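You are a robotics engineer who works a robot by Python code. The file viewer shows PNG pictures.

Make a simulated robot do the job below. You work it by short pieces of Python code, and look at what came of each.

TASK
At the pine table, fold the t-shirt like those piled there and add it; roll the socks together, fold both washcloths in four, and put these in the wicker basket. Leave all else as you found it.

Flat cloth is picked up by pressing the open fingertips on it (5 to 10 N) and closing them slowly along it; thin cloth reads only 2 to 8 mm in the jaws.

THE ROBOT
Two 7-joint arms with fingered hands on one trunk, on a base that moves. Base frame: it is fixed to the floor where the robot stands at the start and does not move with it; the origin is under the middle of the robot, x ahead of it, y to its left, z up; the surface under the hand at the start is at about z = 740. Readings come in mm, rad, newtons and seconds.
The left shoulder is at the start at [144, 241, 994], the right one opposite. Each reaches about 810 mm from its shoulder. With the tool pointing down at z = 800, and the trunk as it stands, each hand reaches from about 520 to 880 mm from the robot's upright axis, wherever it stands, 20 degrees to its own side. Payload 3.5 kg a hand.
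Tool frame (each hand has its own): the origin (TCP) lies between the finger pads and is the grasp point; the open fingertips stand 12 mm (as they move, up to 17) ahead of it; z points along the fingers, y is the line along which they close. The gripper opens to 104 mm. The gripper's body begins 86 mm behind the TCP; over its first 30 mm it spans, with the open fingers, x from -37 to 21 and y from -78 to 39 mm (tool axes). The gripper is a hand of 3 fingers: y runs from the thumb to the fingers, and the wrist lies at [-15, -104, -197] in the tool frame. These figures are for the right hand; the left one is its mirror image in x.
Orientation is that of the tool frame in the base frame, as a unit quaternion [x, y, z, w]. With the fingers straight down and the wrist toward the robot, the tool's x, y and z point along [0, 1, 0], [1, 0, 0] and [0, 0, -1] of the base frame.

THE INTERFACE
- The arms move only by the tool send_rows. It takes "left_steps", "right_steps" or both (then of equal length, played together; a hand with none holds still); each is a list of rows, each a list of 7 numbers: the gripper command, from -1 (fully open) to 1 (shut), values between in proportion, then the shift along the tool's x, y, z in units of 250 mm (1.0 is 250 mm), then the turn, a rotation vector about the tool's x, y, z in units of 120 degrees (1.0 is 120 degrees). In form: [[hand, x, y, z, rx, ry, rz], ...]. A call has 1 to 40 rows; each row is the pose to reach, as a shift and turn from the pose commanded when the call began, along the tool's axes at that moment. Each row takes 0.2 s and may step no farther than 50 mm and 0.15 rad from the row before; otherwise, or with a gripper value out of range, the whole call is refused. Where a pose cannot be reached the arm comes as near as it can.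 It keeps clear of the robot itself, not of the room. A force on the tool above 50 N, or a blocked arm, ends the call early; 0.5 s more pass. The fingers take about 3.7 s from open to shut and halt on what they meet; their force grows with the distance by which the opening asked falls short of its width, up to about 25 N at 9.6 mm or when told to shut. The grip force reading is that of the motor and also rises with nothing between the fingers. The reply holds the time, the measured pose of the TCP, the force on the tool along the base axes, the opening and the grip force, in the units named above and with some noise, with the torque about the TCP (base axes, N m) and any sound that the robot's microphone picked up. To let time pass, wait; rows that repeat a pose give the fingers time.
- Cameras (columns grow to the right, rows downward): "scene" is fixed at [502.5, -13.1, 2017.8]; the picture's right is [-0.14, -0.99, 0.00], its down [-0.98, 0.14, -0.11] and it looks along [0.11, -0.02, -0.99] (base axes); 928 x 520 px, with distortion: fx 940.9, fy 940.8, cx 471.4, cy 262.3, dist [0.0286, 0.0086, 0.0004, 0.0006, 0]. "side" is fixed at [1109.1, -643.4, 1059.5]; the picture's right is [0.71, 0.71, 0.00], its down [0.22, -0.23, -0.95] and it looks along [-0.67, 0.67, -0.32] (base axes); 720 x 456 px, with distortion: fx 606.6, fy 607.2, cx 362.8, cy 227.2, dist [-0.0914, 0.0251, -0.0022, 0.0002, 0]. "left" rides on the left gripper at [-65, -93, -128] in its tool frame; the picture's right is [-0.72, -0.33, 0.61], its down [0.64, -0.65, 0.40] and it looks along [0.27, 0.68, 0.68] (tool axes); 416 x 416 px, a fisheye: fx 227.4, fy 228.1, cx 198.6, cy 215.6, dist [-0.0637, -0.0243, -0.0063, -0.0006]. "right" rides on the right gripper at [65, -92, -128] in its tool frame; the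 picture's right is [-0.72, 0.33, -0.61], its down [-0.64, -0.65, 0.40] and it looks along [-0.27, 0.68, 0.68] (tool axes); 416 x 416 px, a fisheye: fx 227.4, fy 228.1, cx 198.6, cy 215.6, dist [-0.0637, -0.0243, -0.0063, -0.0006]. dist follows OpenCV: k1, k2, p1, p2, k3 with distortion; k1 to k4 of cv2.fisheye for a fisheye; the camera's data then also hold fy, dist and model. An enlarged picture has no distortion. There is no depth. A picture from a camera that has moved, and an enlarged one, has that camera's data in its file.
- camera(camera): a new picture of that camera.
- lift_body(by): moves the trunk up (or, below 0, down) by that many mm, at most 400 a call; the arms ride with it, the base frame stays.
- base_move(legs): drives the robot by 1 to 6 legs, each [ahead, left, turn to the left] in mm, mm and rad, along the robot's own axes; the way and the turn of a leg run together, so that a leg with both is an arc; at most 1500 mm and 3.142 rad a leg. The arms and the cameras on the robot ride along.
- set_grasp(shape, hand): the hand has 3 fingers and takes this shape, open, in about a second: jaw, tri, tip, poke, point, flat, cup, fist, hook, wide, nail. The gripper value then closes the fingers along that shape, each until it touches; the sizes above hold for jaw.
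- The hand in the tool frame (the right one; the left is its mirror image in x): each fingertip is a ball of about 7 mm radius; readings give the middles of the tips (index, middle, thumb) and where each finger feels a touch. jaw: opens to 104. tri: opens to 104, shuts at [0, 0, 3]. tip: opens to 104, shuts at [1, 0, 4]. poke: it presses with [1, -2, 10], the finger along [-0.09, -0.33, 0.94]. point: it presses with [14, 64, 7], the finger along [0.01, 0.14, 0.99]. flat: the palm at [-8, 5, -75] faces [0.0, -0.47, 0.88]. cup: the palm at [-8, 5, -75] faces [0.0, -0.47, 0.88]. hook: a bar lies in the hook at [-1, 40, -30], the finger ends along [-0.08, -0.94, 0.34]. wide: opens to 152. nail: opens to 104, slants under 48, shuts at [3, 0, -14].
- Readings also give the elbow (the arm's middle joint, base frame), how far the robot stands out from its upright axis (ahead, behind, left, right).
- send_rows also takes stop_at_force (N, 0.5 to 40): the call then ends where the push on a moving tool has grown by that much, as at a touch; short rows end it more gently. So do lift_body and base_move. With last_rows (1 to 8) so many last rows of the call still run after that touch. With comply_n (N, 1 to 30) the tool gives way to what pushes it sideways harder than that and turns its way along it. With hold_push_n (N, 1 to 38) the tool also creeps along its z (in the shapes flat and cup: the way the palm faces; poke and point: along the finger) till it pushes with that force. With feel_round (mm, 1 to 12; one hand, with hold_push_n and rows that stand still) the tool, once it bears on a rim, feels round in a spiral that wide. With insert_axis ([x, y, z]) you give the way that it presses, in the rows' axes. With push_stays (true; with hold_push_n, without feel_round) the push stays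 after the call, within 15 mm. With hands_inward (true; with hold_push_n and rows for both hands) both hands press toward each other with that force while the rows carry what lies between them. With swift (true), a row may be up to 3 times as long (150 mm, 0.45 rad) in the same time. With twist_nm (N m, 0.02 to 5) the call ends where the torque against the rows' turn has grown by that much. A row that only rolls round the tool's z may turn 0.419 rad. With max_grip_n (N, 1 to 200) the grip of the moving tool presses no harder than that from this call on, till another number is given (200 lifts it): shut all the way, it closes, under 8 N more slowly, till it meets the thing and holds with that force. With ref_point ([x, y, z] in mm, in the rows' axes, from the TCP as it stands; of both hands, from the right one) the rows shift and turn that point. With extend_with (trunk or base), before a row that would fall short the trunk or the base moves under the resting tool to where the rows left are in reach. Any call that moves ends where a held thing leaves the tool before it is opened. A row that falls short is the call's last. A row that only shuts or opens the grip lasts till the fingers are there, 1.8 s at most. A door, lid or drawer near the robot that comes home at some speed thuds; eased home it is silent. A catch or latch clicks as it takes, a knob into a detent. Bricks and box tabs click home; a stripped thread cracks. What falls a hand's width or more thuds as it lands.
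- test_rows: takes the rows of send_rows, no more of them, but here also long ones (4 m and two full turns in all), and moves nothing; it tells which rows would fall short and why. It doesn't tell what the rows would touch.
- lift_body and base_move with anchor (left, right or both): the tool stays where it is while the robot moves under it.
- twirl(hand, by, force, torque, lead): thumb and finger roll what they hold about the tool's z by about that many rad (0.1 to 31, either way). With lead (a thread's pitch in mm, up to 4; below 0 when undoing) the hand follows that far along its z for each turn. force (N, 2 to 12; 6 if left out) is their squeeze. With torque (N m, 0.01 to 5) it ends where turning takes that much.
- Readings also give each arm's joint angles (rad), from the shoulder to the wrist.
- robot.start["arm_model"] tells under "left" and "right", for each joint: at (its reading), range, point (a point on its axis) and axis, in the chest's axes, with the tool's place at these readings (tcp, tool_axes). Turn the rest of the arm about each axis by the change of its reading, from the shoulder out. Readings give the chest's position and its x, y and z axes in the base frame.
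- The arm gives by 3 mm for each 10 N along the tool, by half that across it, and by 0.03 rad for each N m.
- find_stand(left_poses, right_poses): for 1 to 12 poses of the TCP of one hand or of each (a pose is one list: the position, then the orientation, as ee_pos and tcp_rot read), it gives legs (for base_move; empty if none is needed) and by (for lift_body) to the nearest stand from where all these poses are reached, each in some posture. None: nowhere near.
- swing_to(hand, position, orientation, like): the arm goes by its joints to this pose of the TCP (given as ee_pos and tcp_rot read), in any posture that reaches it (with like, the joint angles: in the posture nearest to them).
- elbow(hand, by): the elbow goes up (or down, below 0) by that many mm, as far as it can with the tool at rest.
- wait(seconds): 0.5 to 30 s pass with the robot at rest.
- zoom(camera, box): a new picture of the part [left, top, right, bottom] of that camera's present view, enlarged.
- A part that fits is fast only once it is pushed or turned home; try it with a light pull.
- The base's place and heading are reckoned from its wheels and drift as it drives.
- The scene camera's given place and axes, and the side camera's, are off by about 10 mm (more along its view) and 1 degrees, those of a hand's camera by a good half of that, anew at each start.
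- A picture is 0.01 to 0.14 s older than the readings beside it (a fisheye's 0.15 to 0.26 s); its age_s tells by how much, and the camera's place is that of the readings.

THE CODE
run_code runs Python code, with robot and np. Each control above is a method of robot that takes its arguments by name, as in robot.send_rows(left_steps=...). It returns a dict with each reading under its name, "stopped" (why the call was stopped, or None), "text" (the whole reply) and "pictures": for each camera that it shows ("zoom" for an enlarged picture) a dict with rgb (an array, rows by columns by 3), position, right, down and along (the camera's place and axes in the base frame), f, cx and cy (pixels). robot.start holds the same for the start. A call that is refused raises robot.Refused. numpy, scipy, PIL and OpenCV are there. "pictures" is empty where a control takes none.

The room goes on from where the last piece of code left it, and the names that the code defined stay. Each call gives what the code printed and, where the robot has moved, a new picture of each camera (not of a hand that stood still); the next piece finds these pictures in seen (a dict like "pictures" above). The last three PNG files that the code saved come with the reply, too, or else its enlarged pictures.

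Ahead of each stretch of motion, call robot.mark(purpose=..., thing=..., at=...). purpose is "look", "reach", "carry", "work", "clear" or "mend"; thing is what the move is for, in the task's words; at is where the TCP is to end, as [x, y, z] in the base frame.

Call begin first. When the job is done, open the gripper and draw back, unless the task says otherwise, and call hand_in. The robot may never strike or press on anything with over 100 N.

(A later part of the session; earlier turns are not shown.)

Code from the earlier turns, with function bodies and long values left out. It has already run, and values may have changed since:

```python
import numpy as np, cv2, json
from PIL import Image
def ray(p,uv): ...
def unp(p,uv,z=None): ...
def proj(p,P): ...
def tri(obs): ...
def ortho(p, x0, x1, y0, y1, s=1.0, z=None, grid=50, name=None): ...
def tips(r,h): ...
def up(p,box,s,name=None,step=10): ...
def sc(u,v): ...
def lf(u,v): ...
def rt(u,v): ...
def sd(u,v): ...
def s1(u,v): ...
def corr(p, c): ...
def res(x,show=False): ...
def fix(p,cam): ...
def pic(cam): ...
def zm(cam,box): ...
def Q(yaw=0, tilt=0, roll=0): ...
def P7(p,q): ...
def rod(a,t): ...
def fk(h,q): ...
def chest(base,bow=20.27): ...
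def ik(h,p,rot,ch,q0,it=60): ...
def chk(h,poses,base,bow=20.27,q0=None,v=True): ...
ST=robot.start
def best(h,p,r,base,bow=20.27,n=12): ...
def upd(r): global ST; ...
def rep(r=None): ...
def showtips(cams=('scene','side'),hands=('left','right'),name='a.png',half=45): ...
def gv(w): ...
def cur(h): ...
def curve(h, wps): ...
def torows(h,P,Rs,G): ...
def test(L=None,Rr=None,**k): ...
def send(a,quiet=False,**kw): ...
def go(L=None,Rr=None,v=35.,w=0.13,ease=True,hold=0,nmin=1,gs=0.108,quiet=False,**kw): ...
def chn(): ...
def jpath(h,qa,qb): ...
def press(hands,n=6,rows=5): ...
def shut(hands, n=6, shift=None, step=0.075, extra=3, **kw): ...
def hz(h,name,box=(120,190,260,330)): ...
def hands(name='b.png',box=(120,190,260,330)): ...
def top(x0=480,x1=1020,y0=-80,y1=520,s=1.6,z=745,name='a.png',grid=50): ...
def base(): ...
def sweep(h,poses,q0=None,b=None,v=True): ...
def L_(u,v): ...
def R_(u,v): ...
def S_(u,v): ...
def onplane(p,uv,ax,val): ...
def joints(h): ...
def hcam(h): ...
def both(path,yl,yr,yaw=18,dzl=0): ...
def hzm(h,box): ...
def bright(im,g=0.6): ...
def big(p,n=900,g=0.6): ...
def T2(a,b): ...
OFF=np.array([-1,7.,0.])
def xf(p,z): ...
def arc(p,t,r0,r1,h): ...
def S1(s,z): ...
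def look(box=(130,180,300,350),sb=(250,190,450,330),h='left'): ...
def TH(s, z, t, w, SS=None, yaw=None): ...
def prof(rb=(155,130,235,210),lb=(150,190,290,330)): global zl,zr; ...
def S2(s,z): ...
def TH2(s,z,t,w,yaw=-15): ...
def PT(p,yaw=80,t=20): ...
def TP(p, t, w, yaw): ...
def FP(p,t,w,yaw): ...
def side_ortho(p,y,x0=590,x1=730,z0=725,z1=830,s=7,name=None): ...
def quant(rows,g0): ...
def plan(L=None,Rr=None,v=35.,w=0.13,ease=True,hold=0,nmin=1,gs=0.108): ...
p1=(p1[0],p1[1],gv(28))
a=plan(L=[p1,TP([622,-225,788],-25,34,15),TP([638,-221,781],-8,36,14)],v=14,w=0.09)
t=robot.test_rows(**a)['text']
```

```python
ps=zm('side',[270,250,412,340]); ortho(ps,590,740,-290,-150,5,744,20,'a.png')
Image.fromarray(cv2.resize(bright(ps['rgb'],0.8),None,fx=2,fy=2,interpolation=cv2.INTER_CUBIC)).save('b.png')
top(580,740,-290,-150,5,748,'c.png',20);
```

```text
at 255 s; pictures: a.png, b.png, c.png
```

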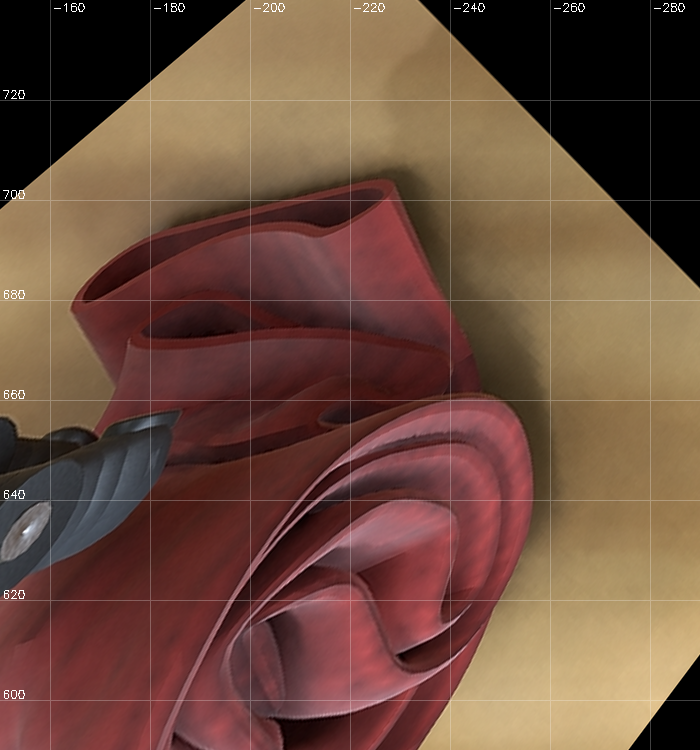

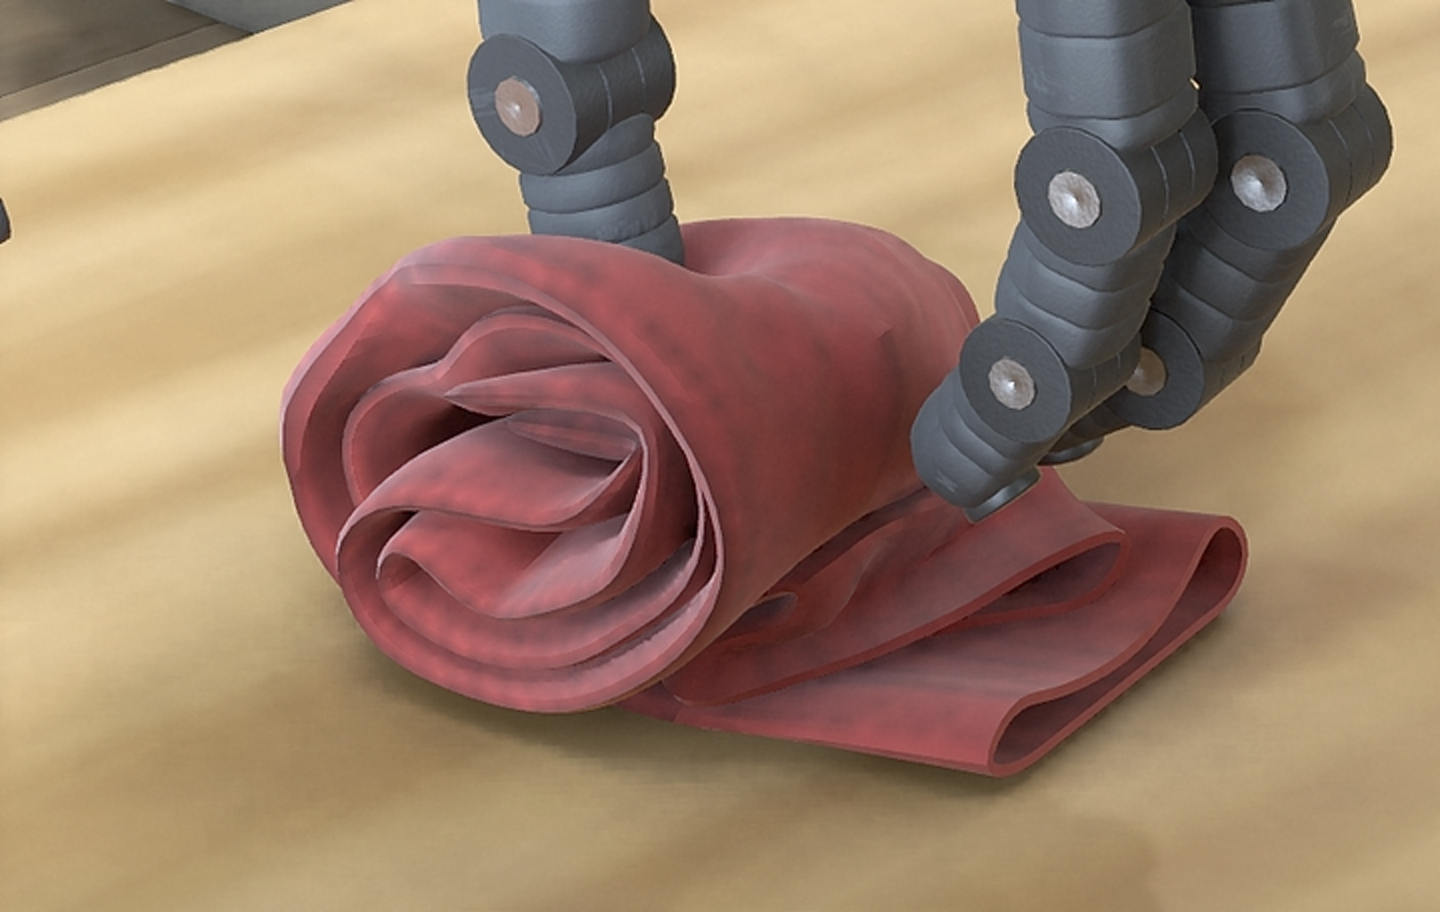

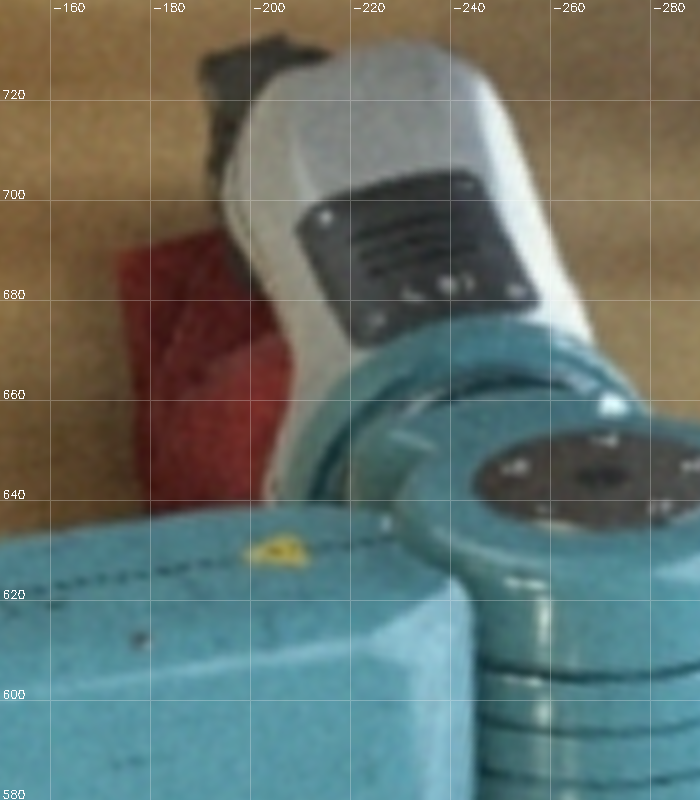

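```python
robot.mark(purpose='work',thing='socks',at=[654,-312,762])
a=plan(Rr=[PT([642,-266,811],80,20),PT([651,-242,801],80,20),PT([652,-239,778],80,20)],v=16)
t=robot.test_rows(**a)['text']; print(t[:100])
if 'every row' in t:
    send(a,quiet=True)
    robot.mark(purpose='reach',thing='socks',at=[636,-218,765])
    a=plan(L=[TP([634,-221,802],-6,42,13),TP([606,-227,798],4,62,13),TP([595,-229,772],15,68,13),TP([598,-228,750],18,65,13)],v=20,w=0.1)
    t=robot.test_rows(**a)['text']; print(t[:100])
    if 'every row' in t: send(a)
    print(tips(ST,'left')+OFF,tips(ST,'right')+OFF)
    zr=hzm('right',[120,110,270,260]); side_ortho(zr,-256,570,720,name='a.png'); look(); top(580,740,-290,-150,5,755,'c.png',20)
```

```text
every row is in reach
right fingertips at the last pose, as now bent (base frame): [[652.0, -249.0, 
every row is in reach
left fingertips at the last pose, as now bent (base frame): [[660.0, -227.0, 7
t 258.9 stopped None base [72.9, -203.0, -0.003] chest [197.8, -201.1, 1001.2]
  left [634.7, -227.2, 765.1] w 65.3 gf 0.1 F [0.5, 0.2, 1.0] q [ 2.03  0.   -1.91  1.86  0.76 -1.74  2.15] elb [518.0, 12.0, 1016.0]
  right [655.9, -310.1, 762.7] w 0.0 gf 0.0 F [-0.4, 1.6, -2.0] q [ 1.58  0.86 -1.36  1.66  2.09 -0.8  -0.94] elb [424.0, -651.0, 927.0]
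  >> left joints allow a turn about the tool's z of: [1.571, -1.222]
[[ 672.257 -218.075  772.9  ]
 [ 669.832 -200.469  773.47 ]
 [ 597.232 -228.739  749.944]] [[ 651.282 -242.681  783.779]
 [ 660.536 -330.257  813.572]
 [ 641.924 -280.315  799.027]]
at 259 s; pictures: scene, right, left, side, a.png, b.png, c.png
```

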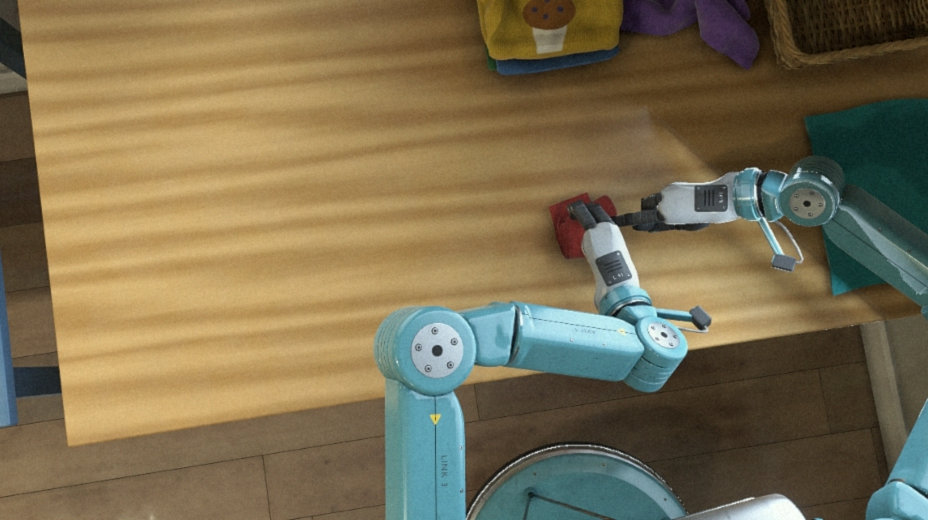

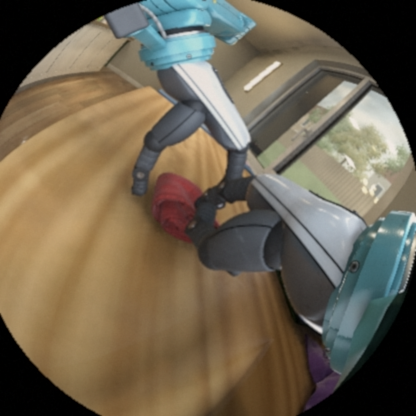

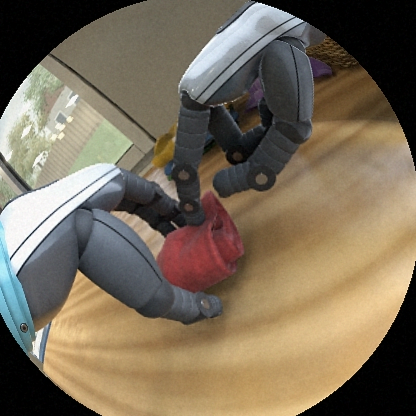

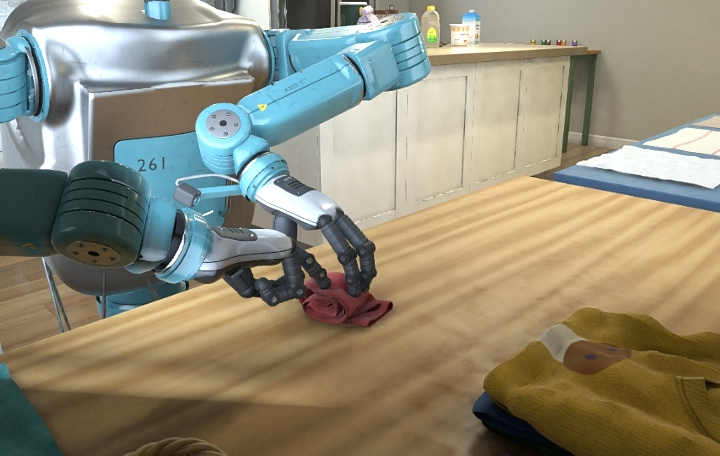

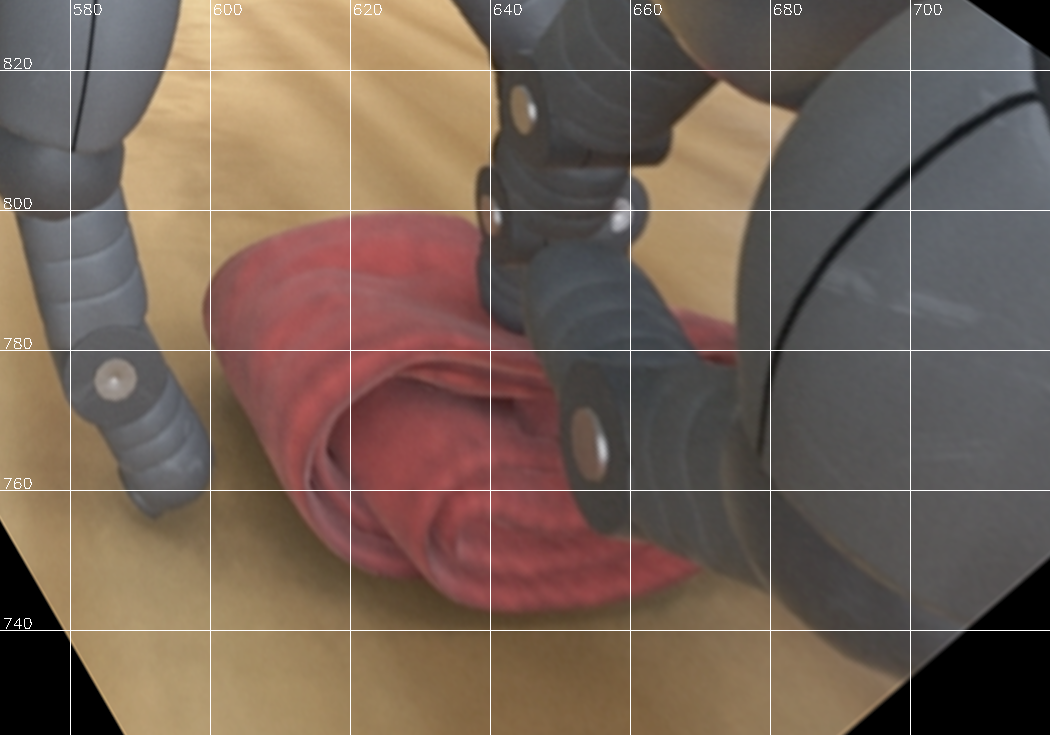

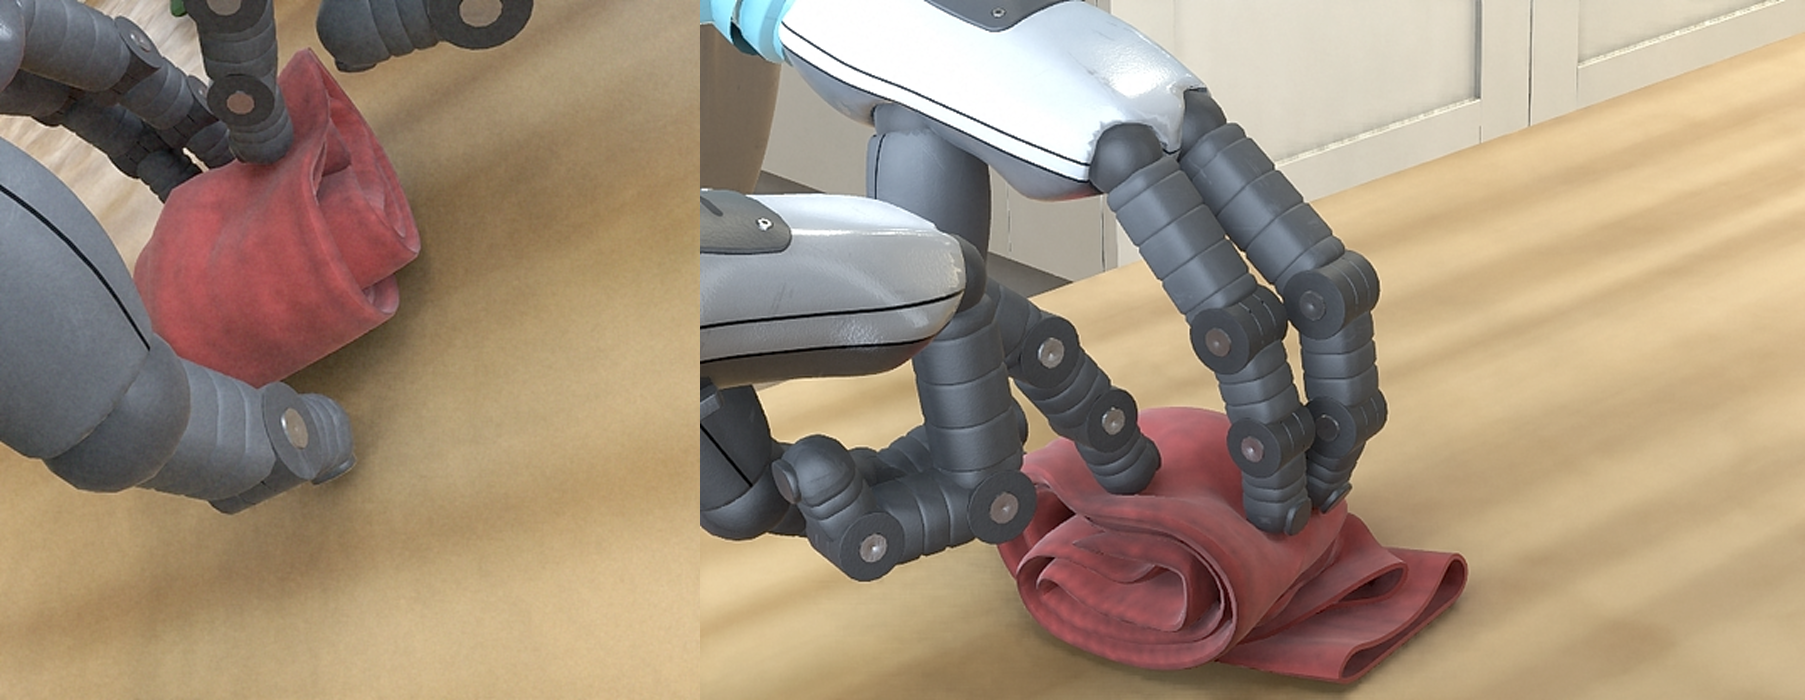

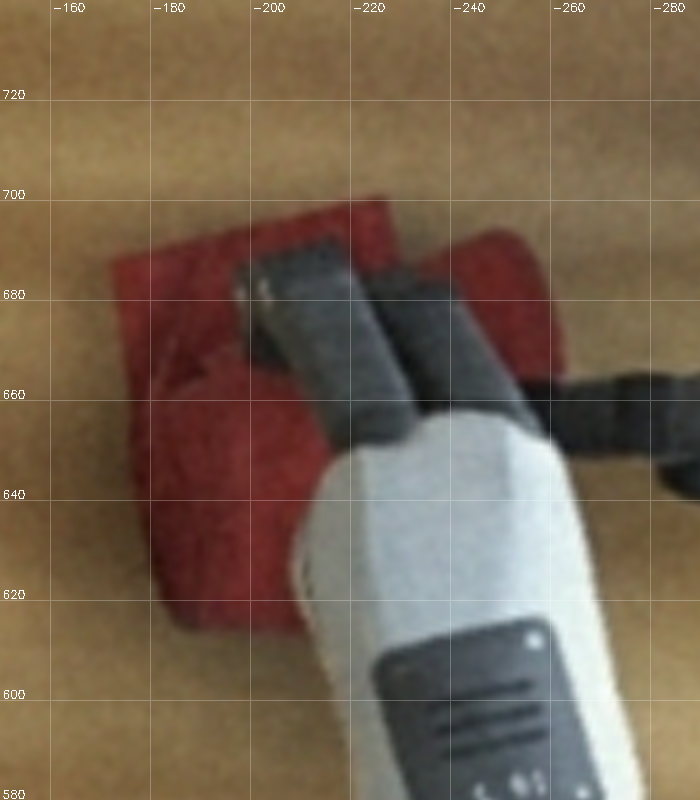

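```python
robot.mark(purpose='work',thing='socks',at=[607,-160,780])
go(L=[FP([675,-209,769],18,52,10)],v=12,w=0.08,quiet=True)
a=plan(L=[FP([677,-208,768],9,37,11),FP([674,-207,767],-5,25,12),([636,-190,777],Q(12,-30),gv(25)),([607,-160,780],Q(12,-58),gv(25))],
       Rr=[PT([653,-250,795],80,20),PT([648,-268,805],80,20),PT([632,-272,806],80,20),PT([620,-262,806],80,20)],v=16,w=0.085)
t=robot.test_rows(**a)['text']; print(t[:300], len(a['left_steps']))
if 'every row' in t:
    send(a)
    print(tips(ST,'left')+OFF)
    zr=hzm('right',[120,120,270,270]); side_ortho(zr,-196,550,700,name='a.png'); look(); top(560,720,-240,-100,5,755,'c.png',20)
```

```text
every row is in reach
left fingertips at the last pose, as now bent (base frame): [[620.0, -171.0, 757.0], [617.0, -154.0, 757.0], [596.0, -170.0, 797.0]]
right fingertips at the last pose, as now bent (base frame): [[620.0, -273.0, 812.0], [629.0, -361.0, 841.0], [610.0, -311.0, 826.0]] 18
t 264.8 stopped None base [72.9, -203.0, -0.003] chest [198.1, -201.2, 1000.3]
  left [608.2, -166.6, 780.3] w 18.9 gf 0.7 F [-1.3, -1.4, -0.5] q [ 1.85  0.2  -1.5   1.09  1.8  -1.75  1.13] elb [518.0, 69.0, 972.0]
  right [624.3, -333.3, 790.3] w 0.0 gf 0.0 F [-0.1, 0.9, -1.9] q [ 1.59  0.99 -1.31  1.82  2.09 -0.82 -0.87] elb [397.0, -679.0, 939.0]
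  >> left joints allow a turn about the tool's z of: [1.745, -0.698] | right joints allow a turn about the tool's z of: [0.349, -2.618]
[[ 613.444 -164.844  764.305]
 [ 610.611 -147.452  763.842]
 [ 595.532 -162.127  793.357]]
at 269 s; pictures: scene, right, left, side, a.png, b.png, c.png
```

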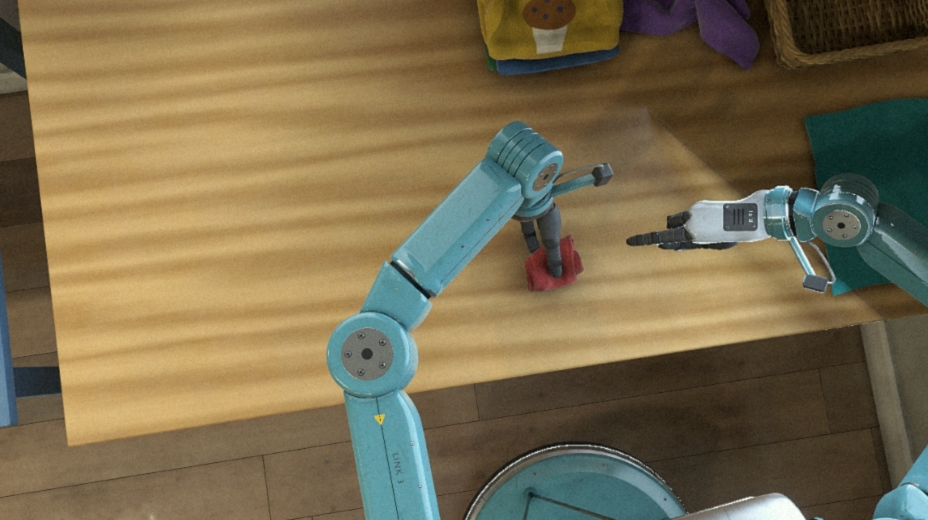

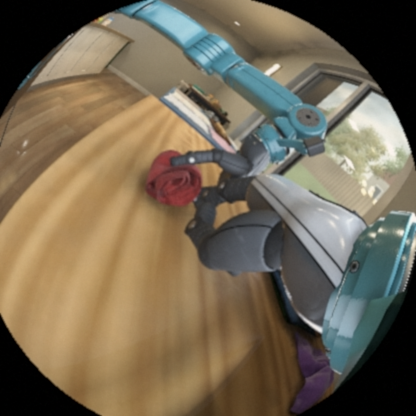

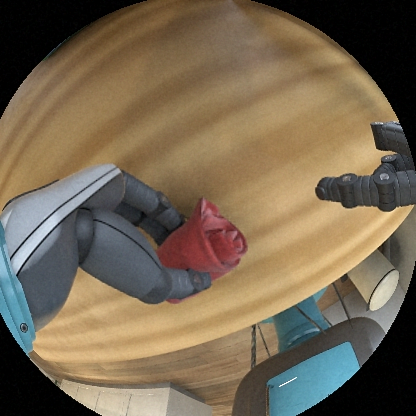

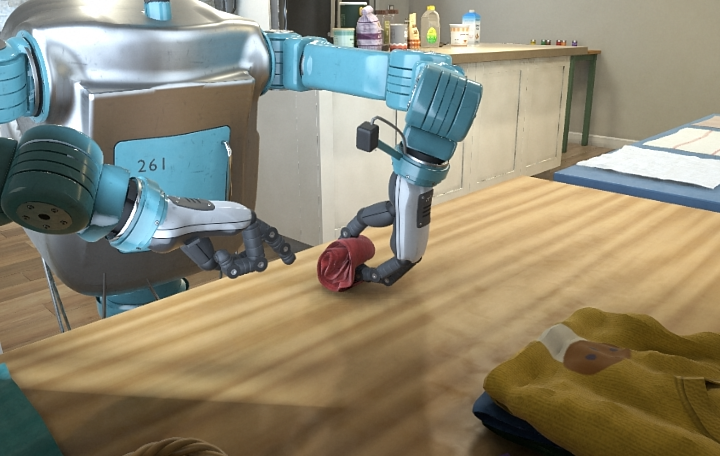

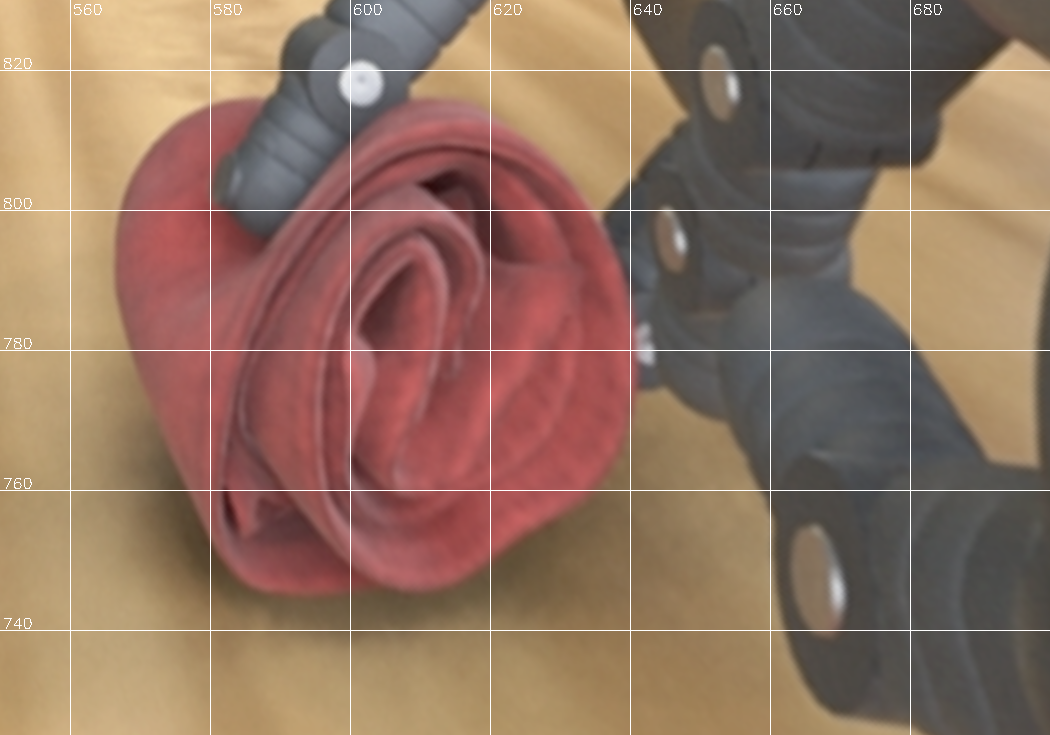

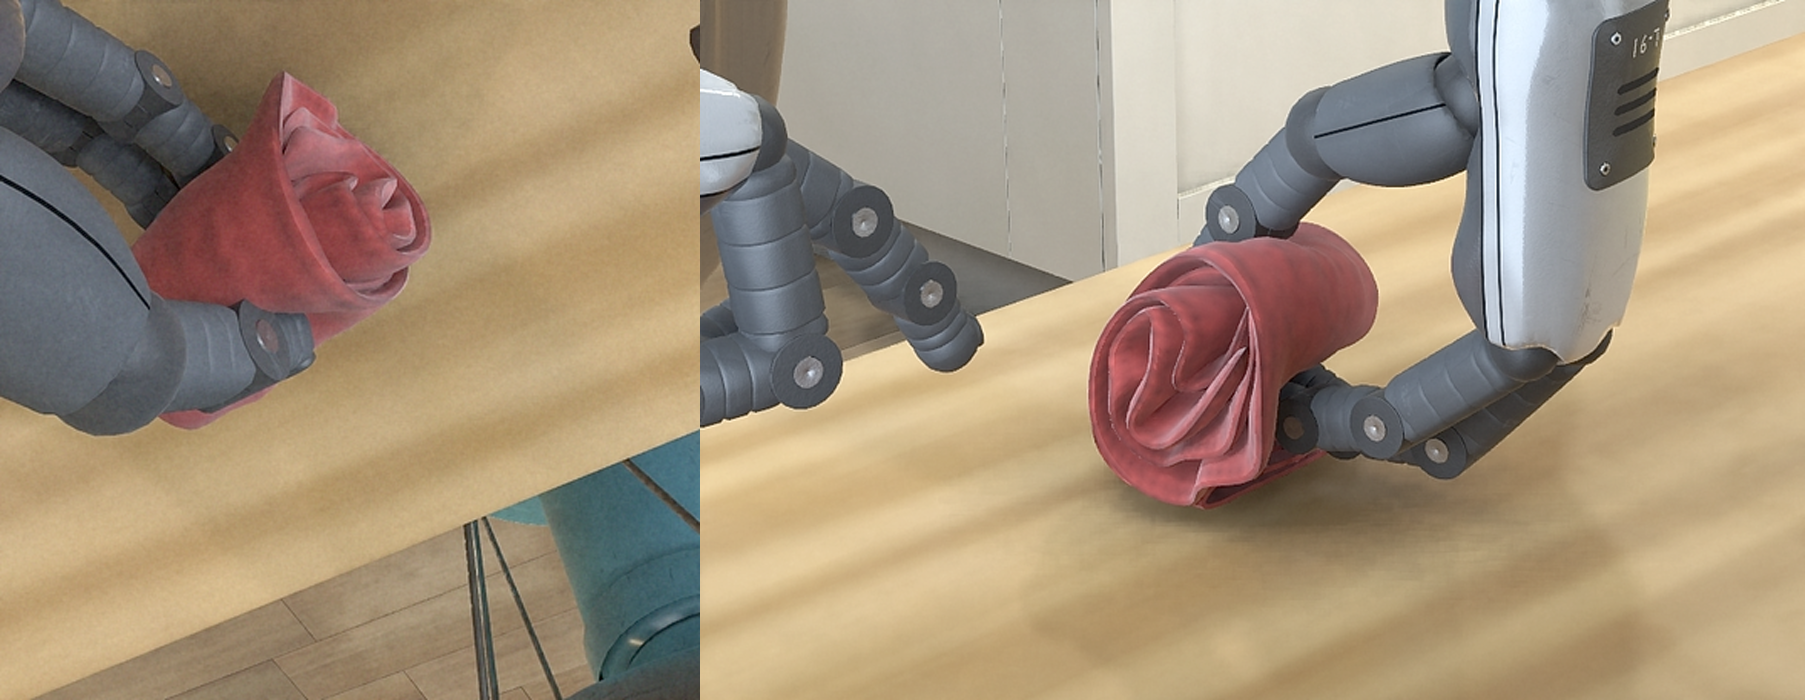

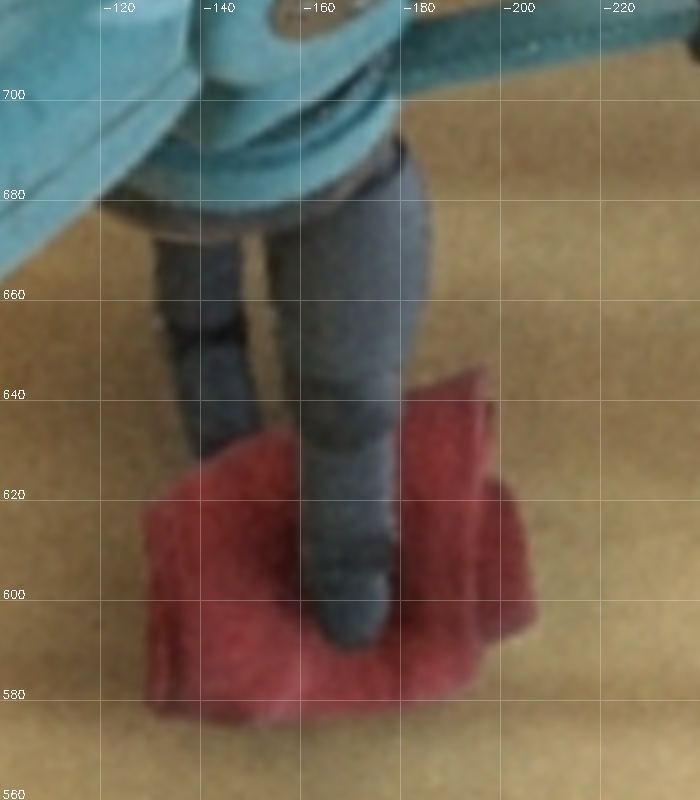

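```python
robot.mark(purpose='work',thing='socks',at=[664,-148,781])
p1=TP([605,-160,793],-42,30,12); p1=(p1[0],p1[1],gv(33))
a=plan(L=[p1,TP([622,-157,790],-25,42,12),TP([638,-154,781],-8,46,12)],v=14,w=0.09)
t=robot.test_rows(**a)['text']; print(t[:100])
if 'every row' in t:
    send(a)
    print(tips(ST,'left')+OFF)
    pl=hzm('left',[110,150,320,360]); ortho(pl,570,720,-220,-90,5,770,20,'c.png')
    zr=hzm('right',[120,120,270,270]); side_ortho(zr,-196,560,710,name='a.png'); look(sb=(280,190,460,320))
```

```text
every row is in reach
left fingertips at the last pose, as now bent (base frame): [[685.0, -158.0, 7
t 272.3 stopped None base [72.9, -203.0, -0.003] chest [197.6, -201.0, 1001.6]
  left [669.4, -154.9, 780.0] w 44.9 gf 0.1 F [-0.4, -0.2, 0.7] q [ 2.01  0.33 -1.7   1.72  1.13 -1.48  1.64] elb [510.0, 111.0, 1017.0]
  right [624.4, -333.2, 790.2] w 0.0 gf 0.1 F [-0.4, 1.5, -1.7] q [ 1.59  0.99 -1.31  1.82  2.09 -0.82 -0.88] elb [396.0, -679.0, 940.0]
  >> left joints allow a turn about the tool's z of: [2.618, -1.571]
[[ 697.311 -147.746  772.242]
 [ 694.183 -131.646  771.63 ]
 [ 637.786 -153.354  781.6  ]]
at 273 s; pictures: scene, left, side, c.png, a.png, b.png
```

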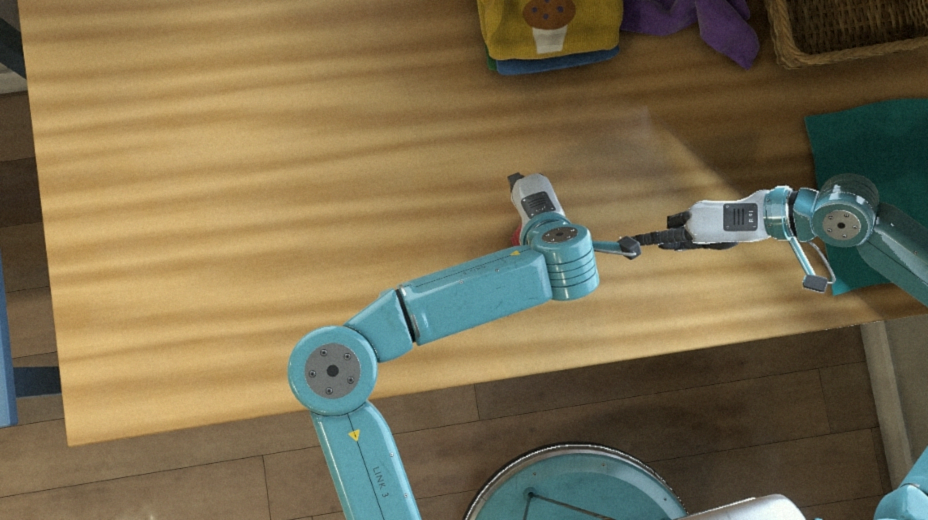

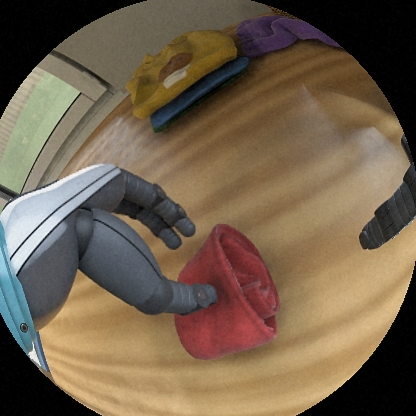

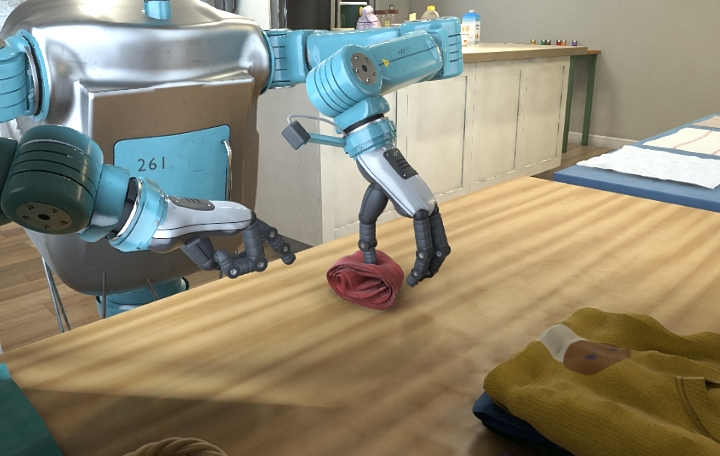

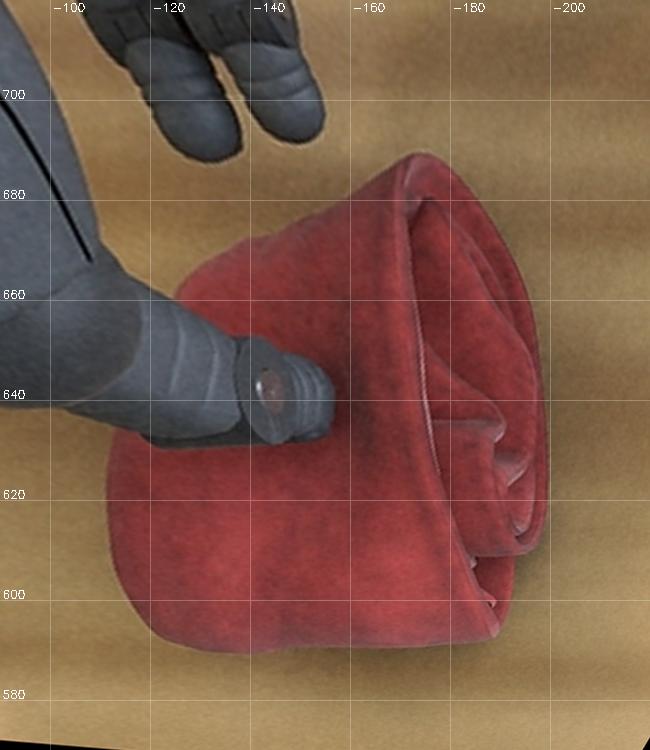

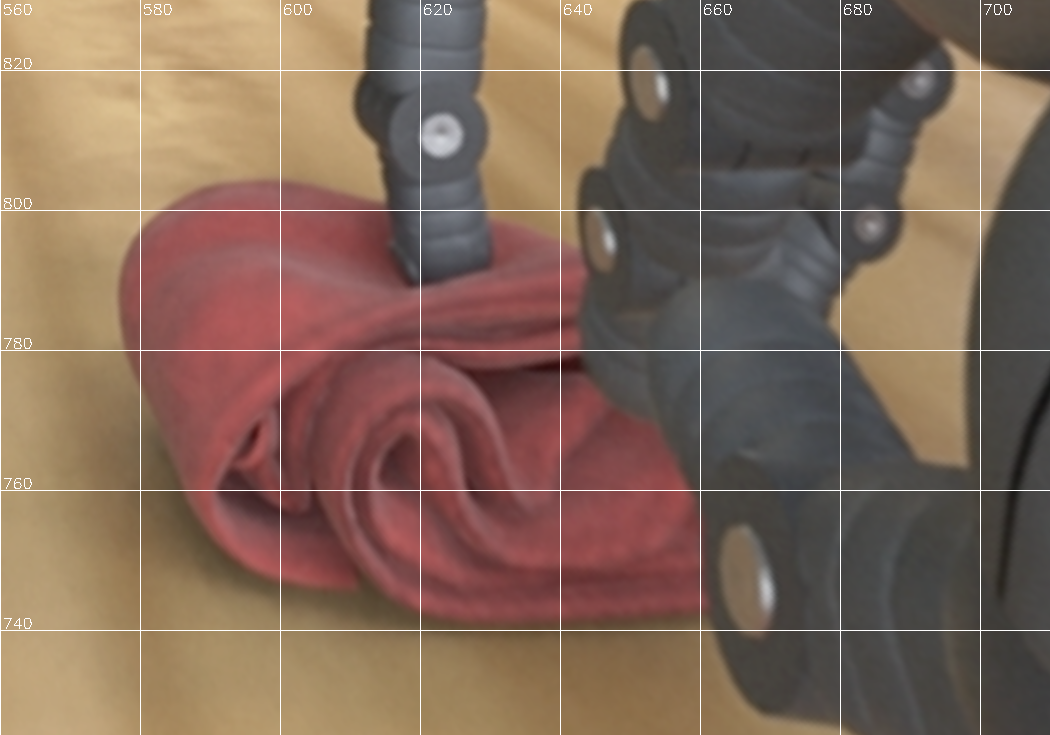

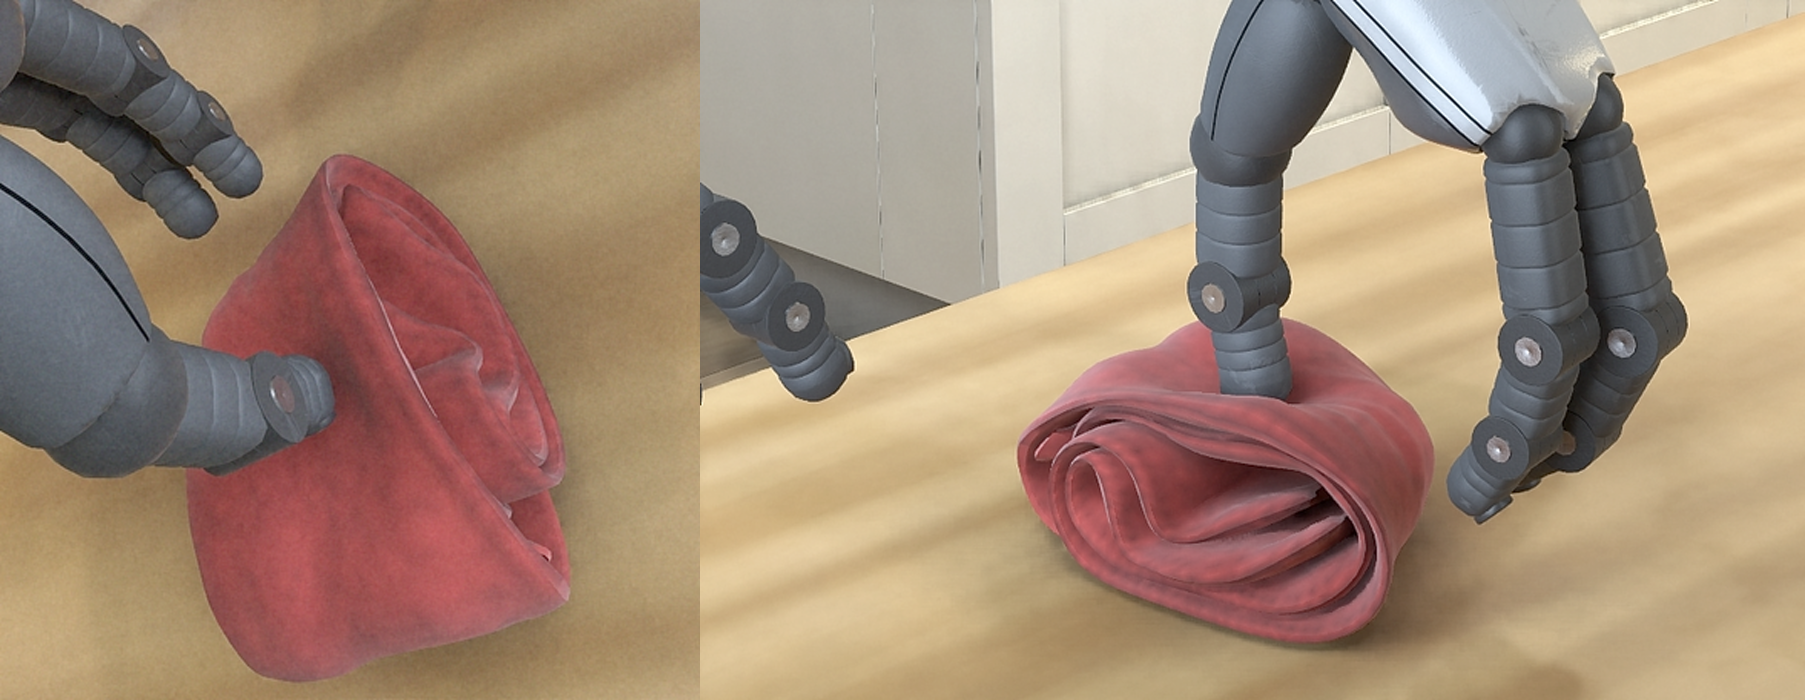

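```python
robot.mark(purpose='clear',thing='socks',at=[660,-150,808])
go(L=[TP([634,-154,791],-8,46,12),TP([631,-155,809],-6,46,12)],v=5,hold=2)
pl=hzm('left',[110,150,320,360]); ortho(pl,560,710,-220,-90,5,770,20,'c.png')
zr=hzm('right',[120,120,270,270]); side_ortho(zr,-196,550,700,name='a.png'); look(sb=(280,190,460,320))
```

```text
t 274.6 stopped None base [72.9, -203.0, -0.003] chest [197.6, -201.0, 1001.6]
  left [661.9, -156.0, 808.6] w 44.9 gf 0.1 F [0.2, -0.5, -0.2] q [ 2.06  0.34 -1.66  1.77  1.15 -1.55  1.66] elb [509.0, 111.0, 1032.0]
  right [624.4, -333.3, 790.3] w 0.0 gf 0.0 F [-0.1, 1.4, -1.6] q [ 1.59  0.99 -1.31  1.82  2.09 -0.82 -0.87] elb [396.0, -679.0, 940.0]
  >> left joints allow a turn about the tool's z of: [2.793, -1.745]
at 275 s; pictures: scene, left, side, c.png, a.png, b.png
```

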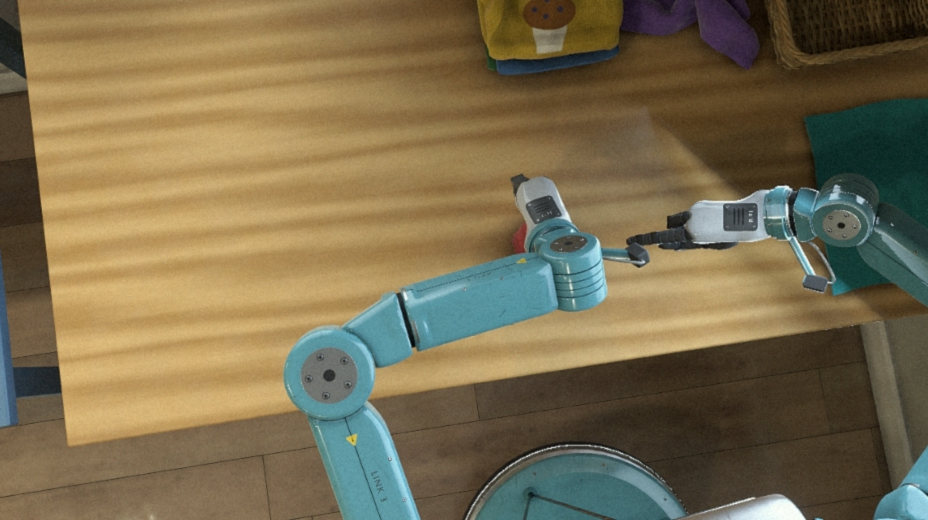

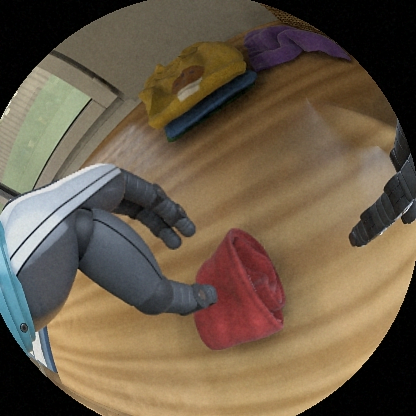

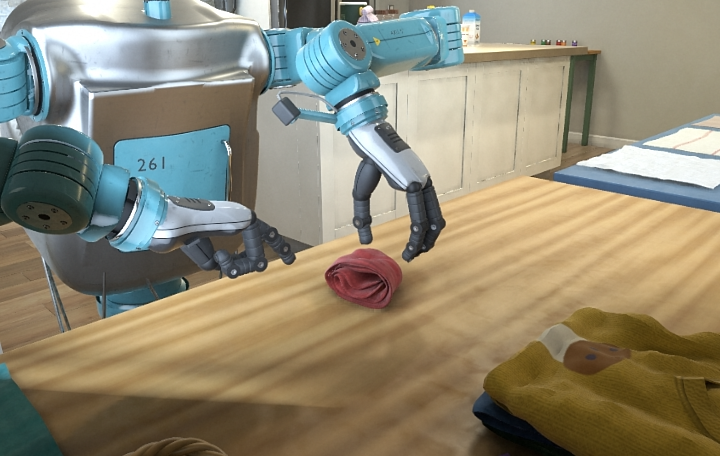

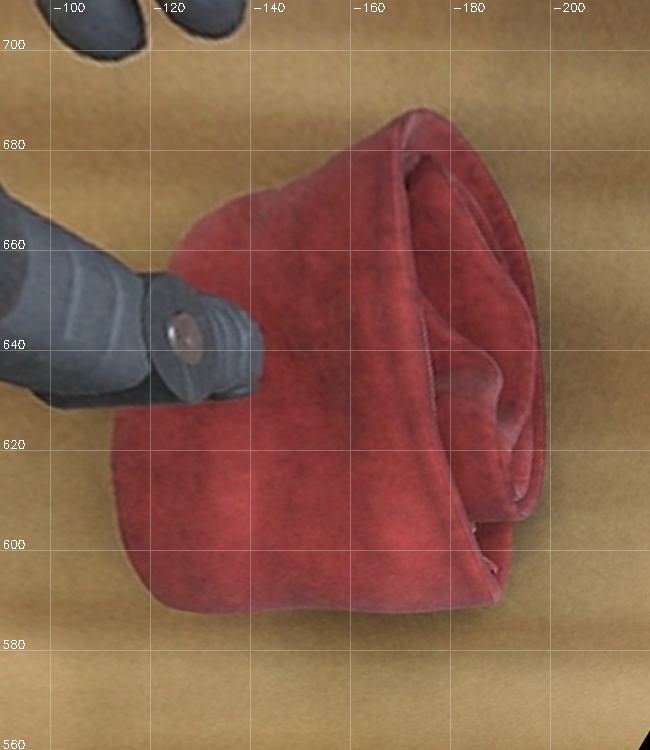

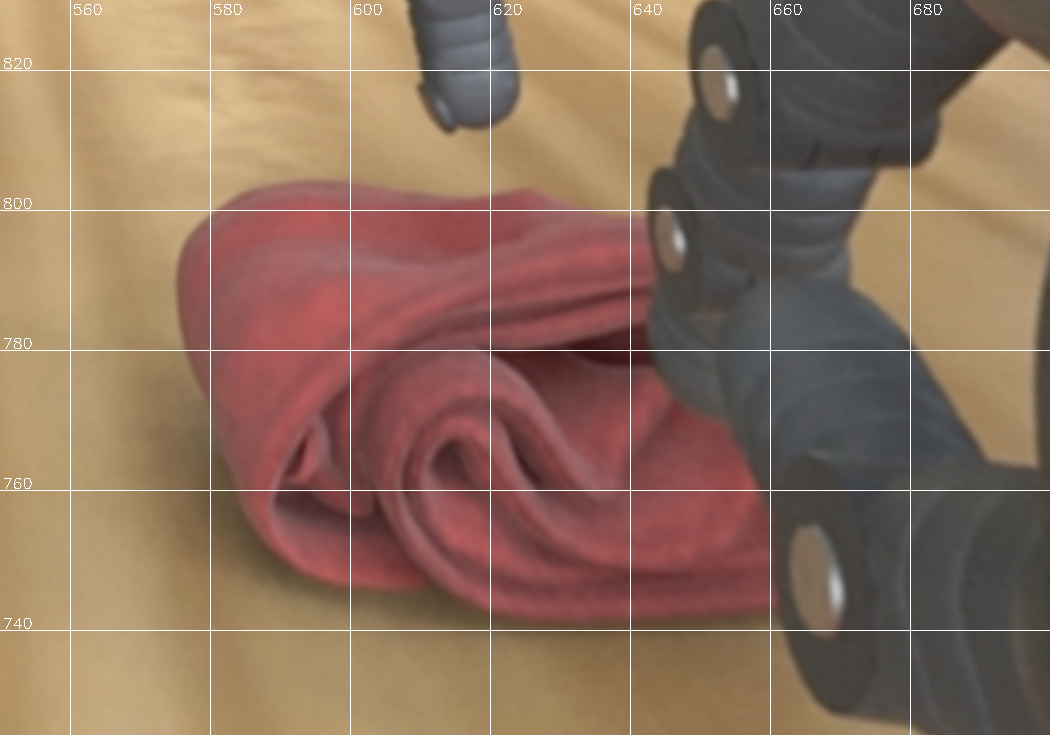

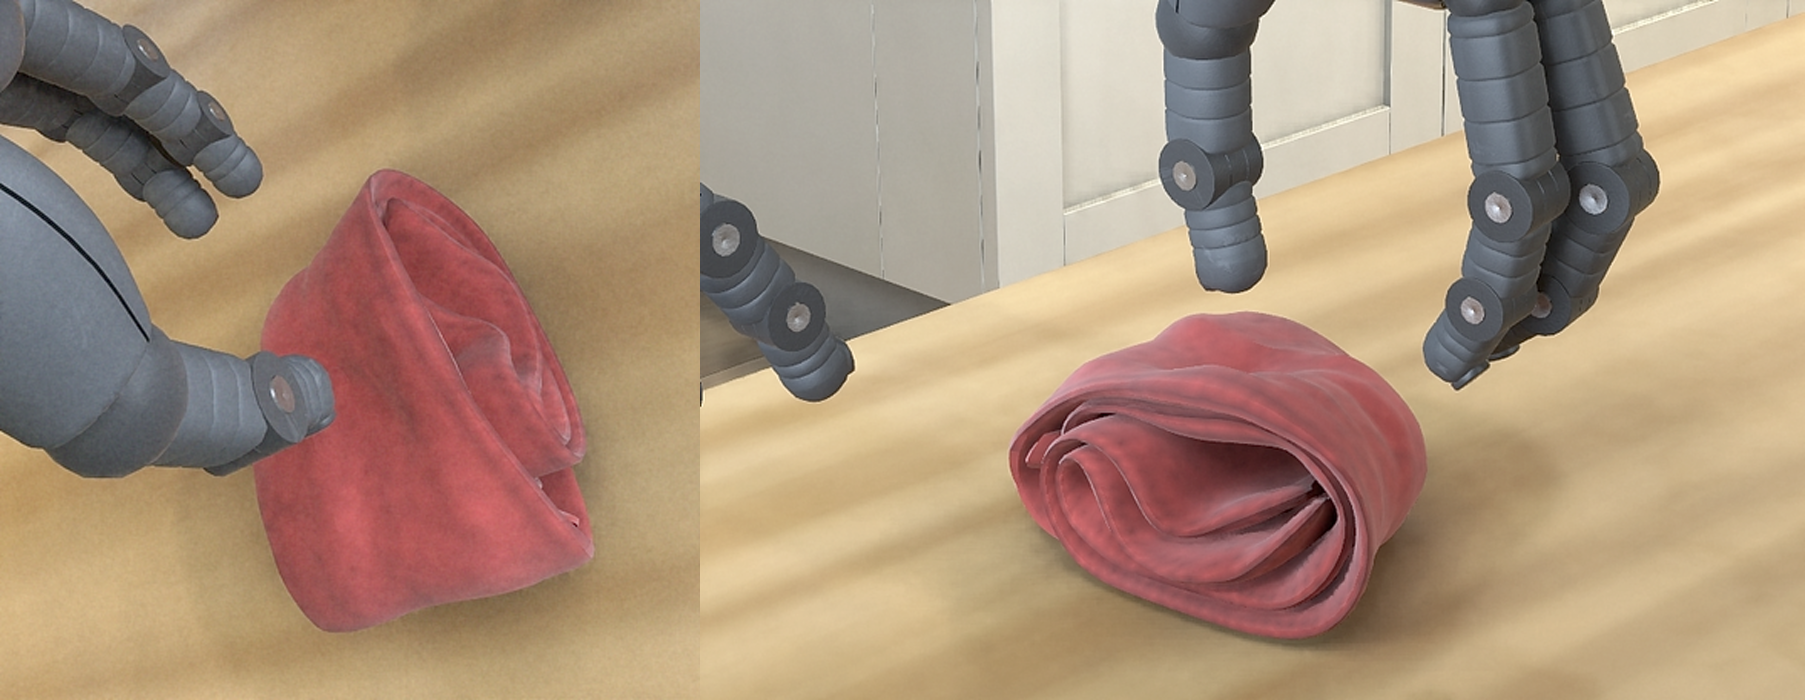

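```python
top(480,1020,-760,-180,1.7,745,'a.png')
pp=zm('scene',[600,0,800,112])
Image.fromarray(cv2.resize(bright(pp['rgb'],0.55),None,fx=1.6,fy=1.6,interpolation=cv2.INTER_CUBIC)).save('b.png')
zl=hzm('left',[225,0,365,140]); zr=hzm('right',[260,290,380,410])
Image.fromarray(np.hstack([big(zl,900,0.55),big(zr,900,0.55)])).save('c.png')
```

```text
at 275 s; pictures: a.png, b.png, c.png
```

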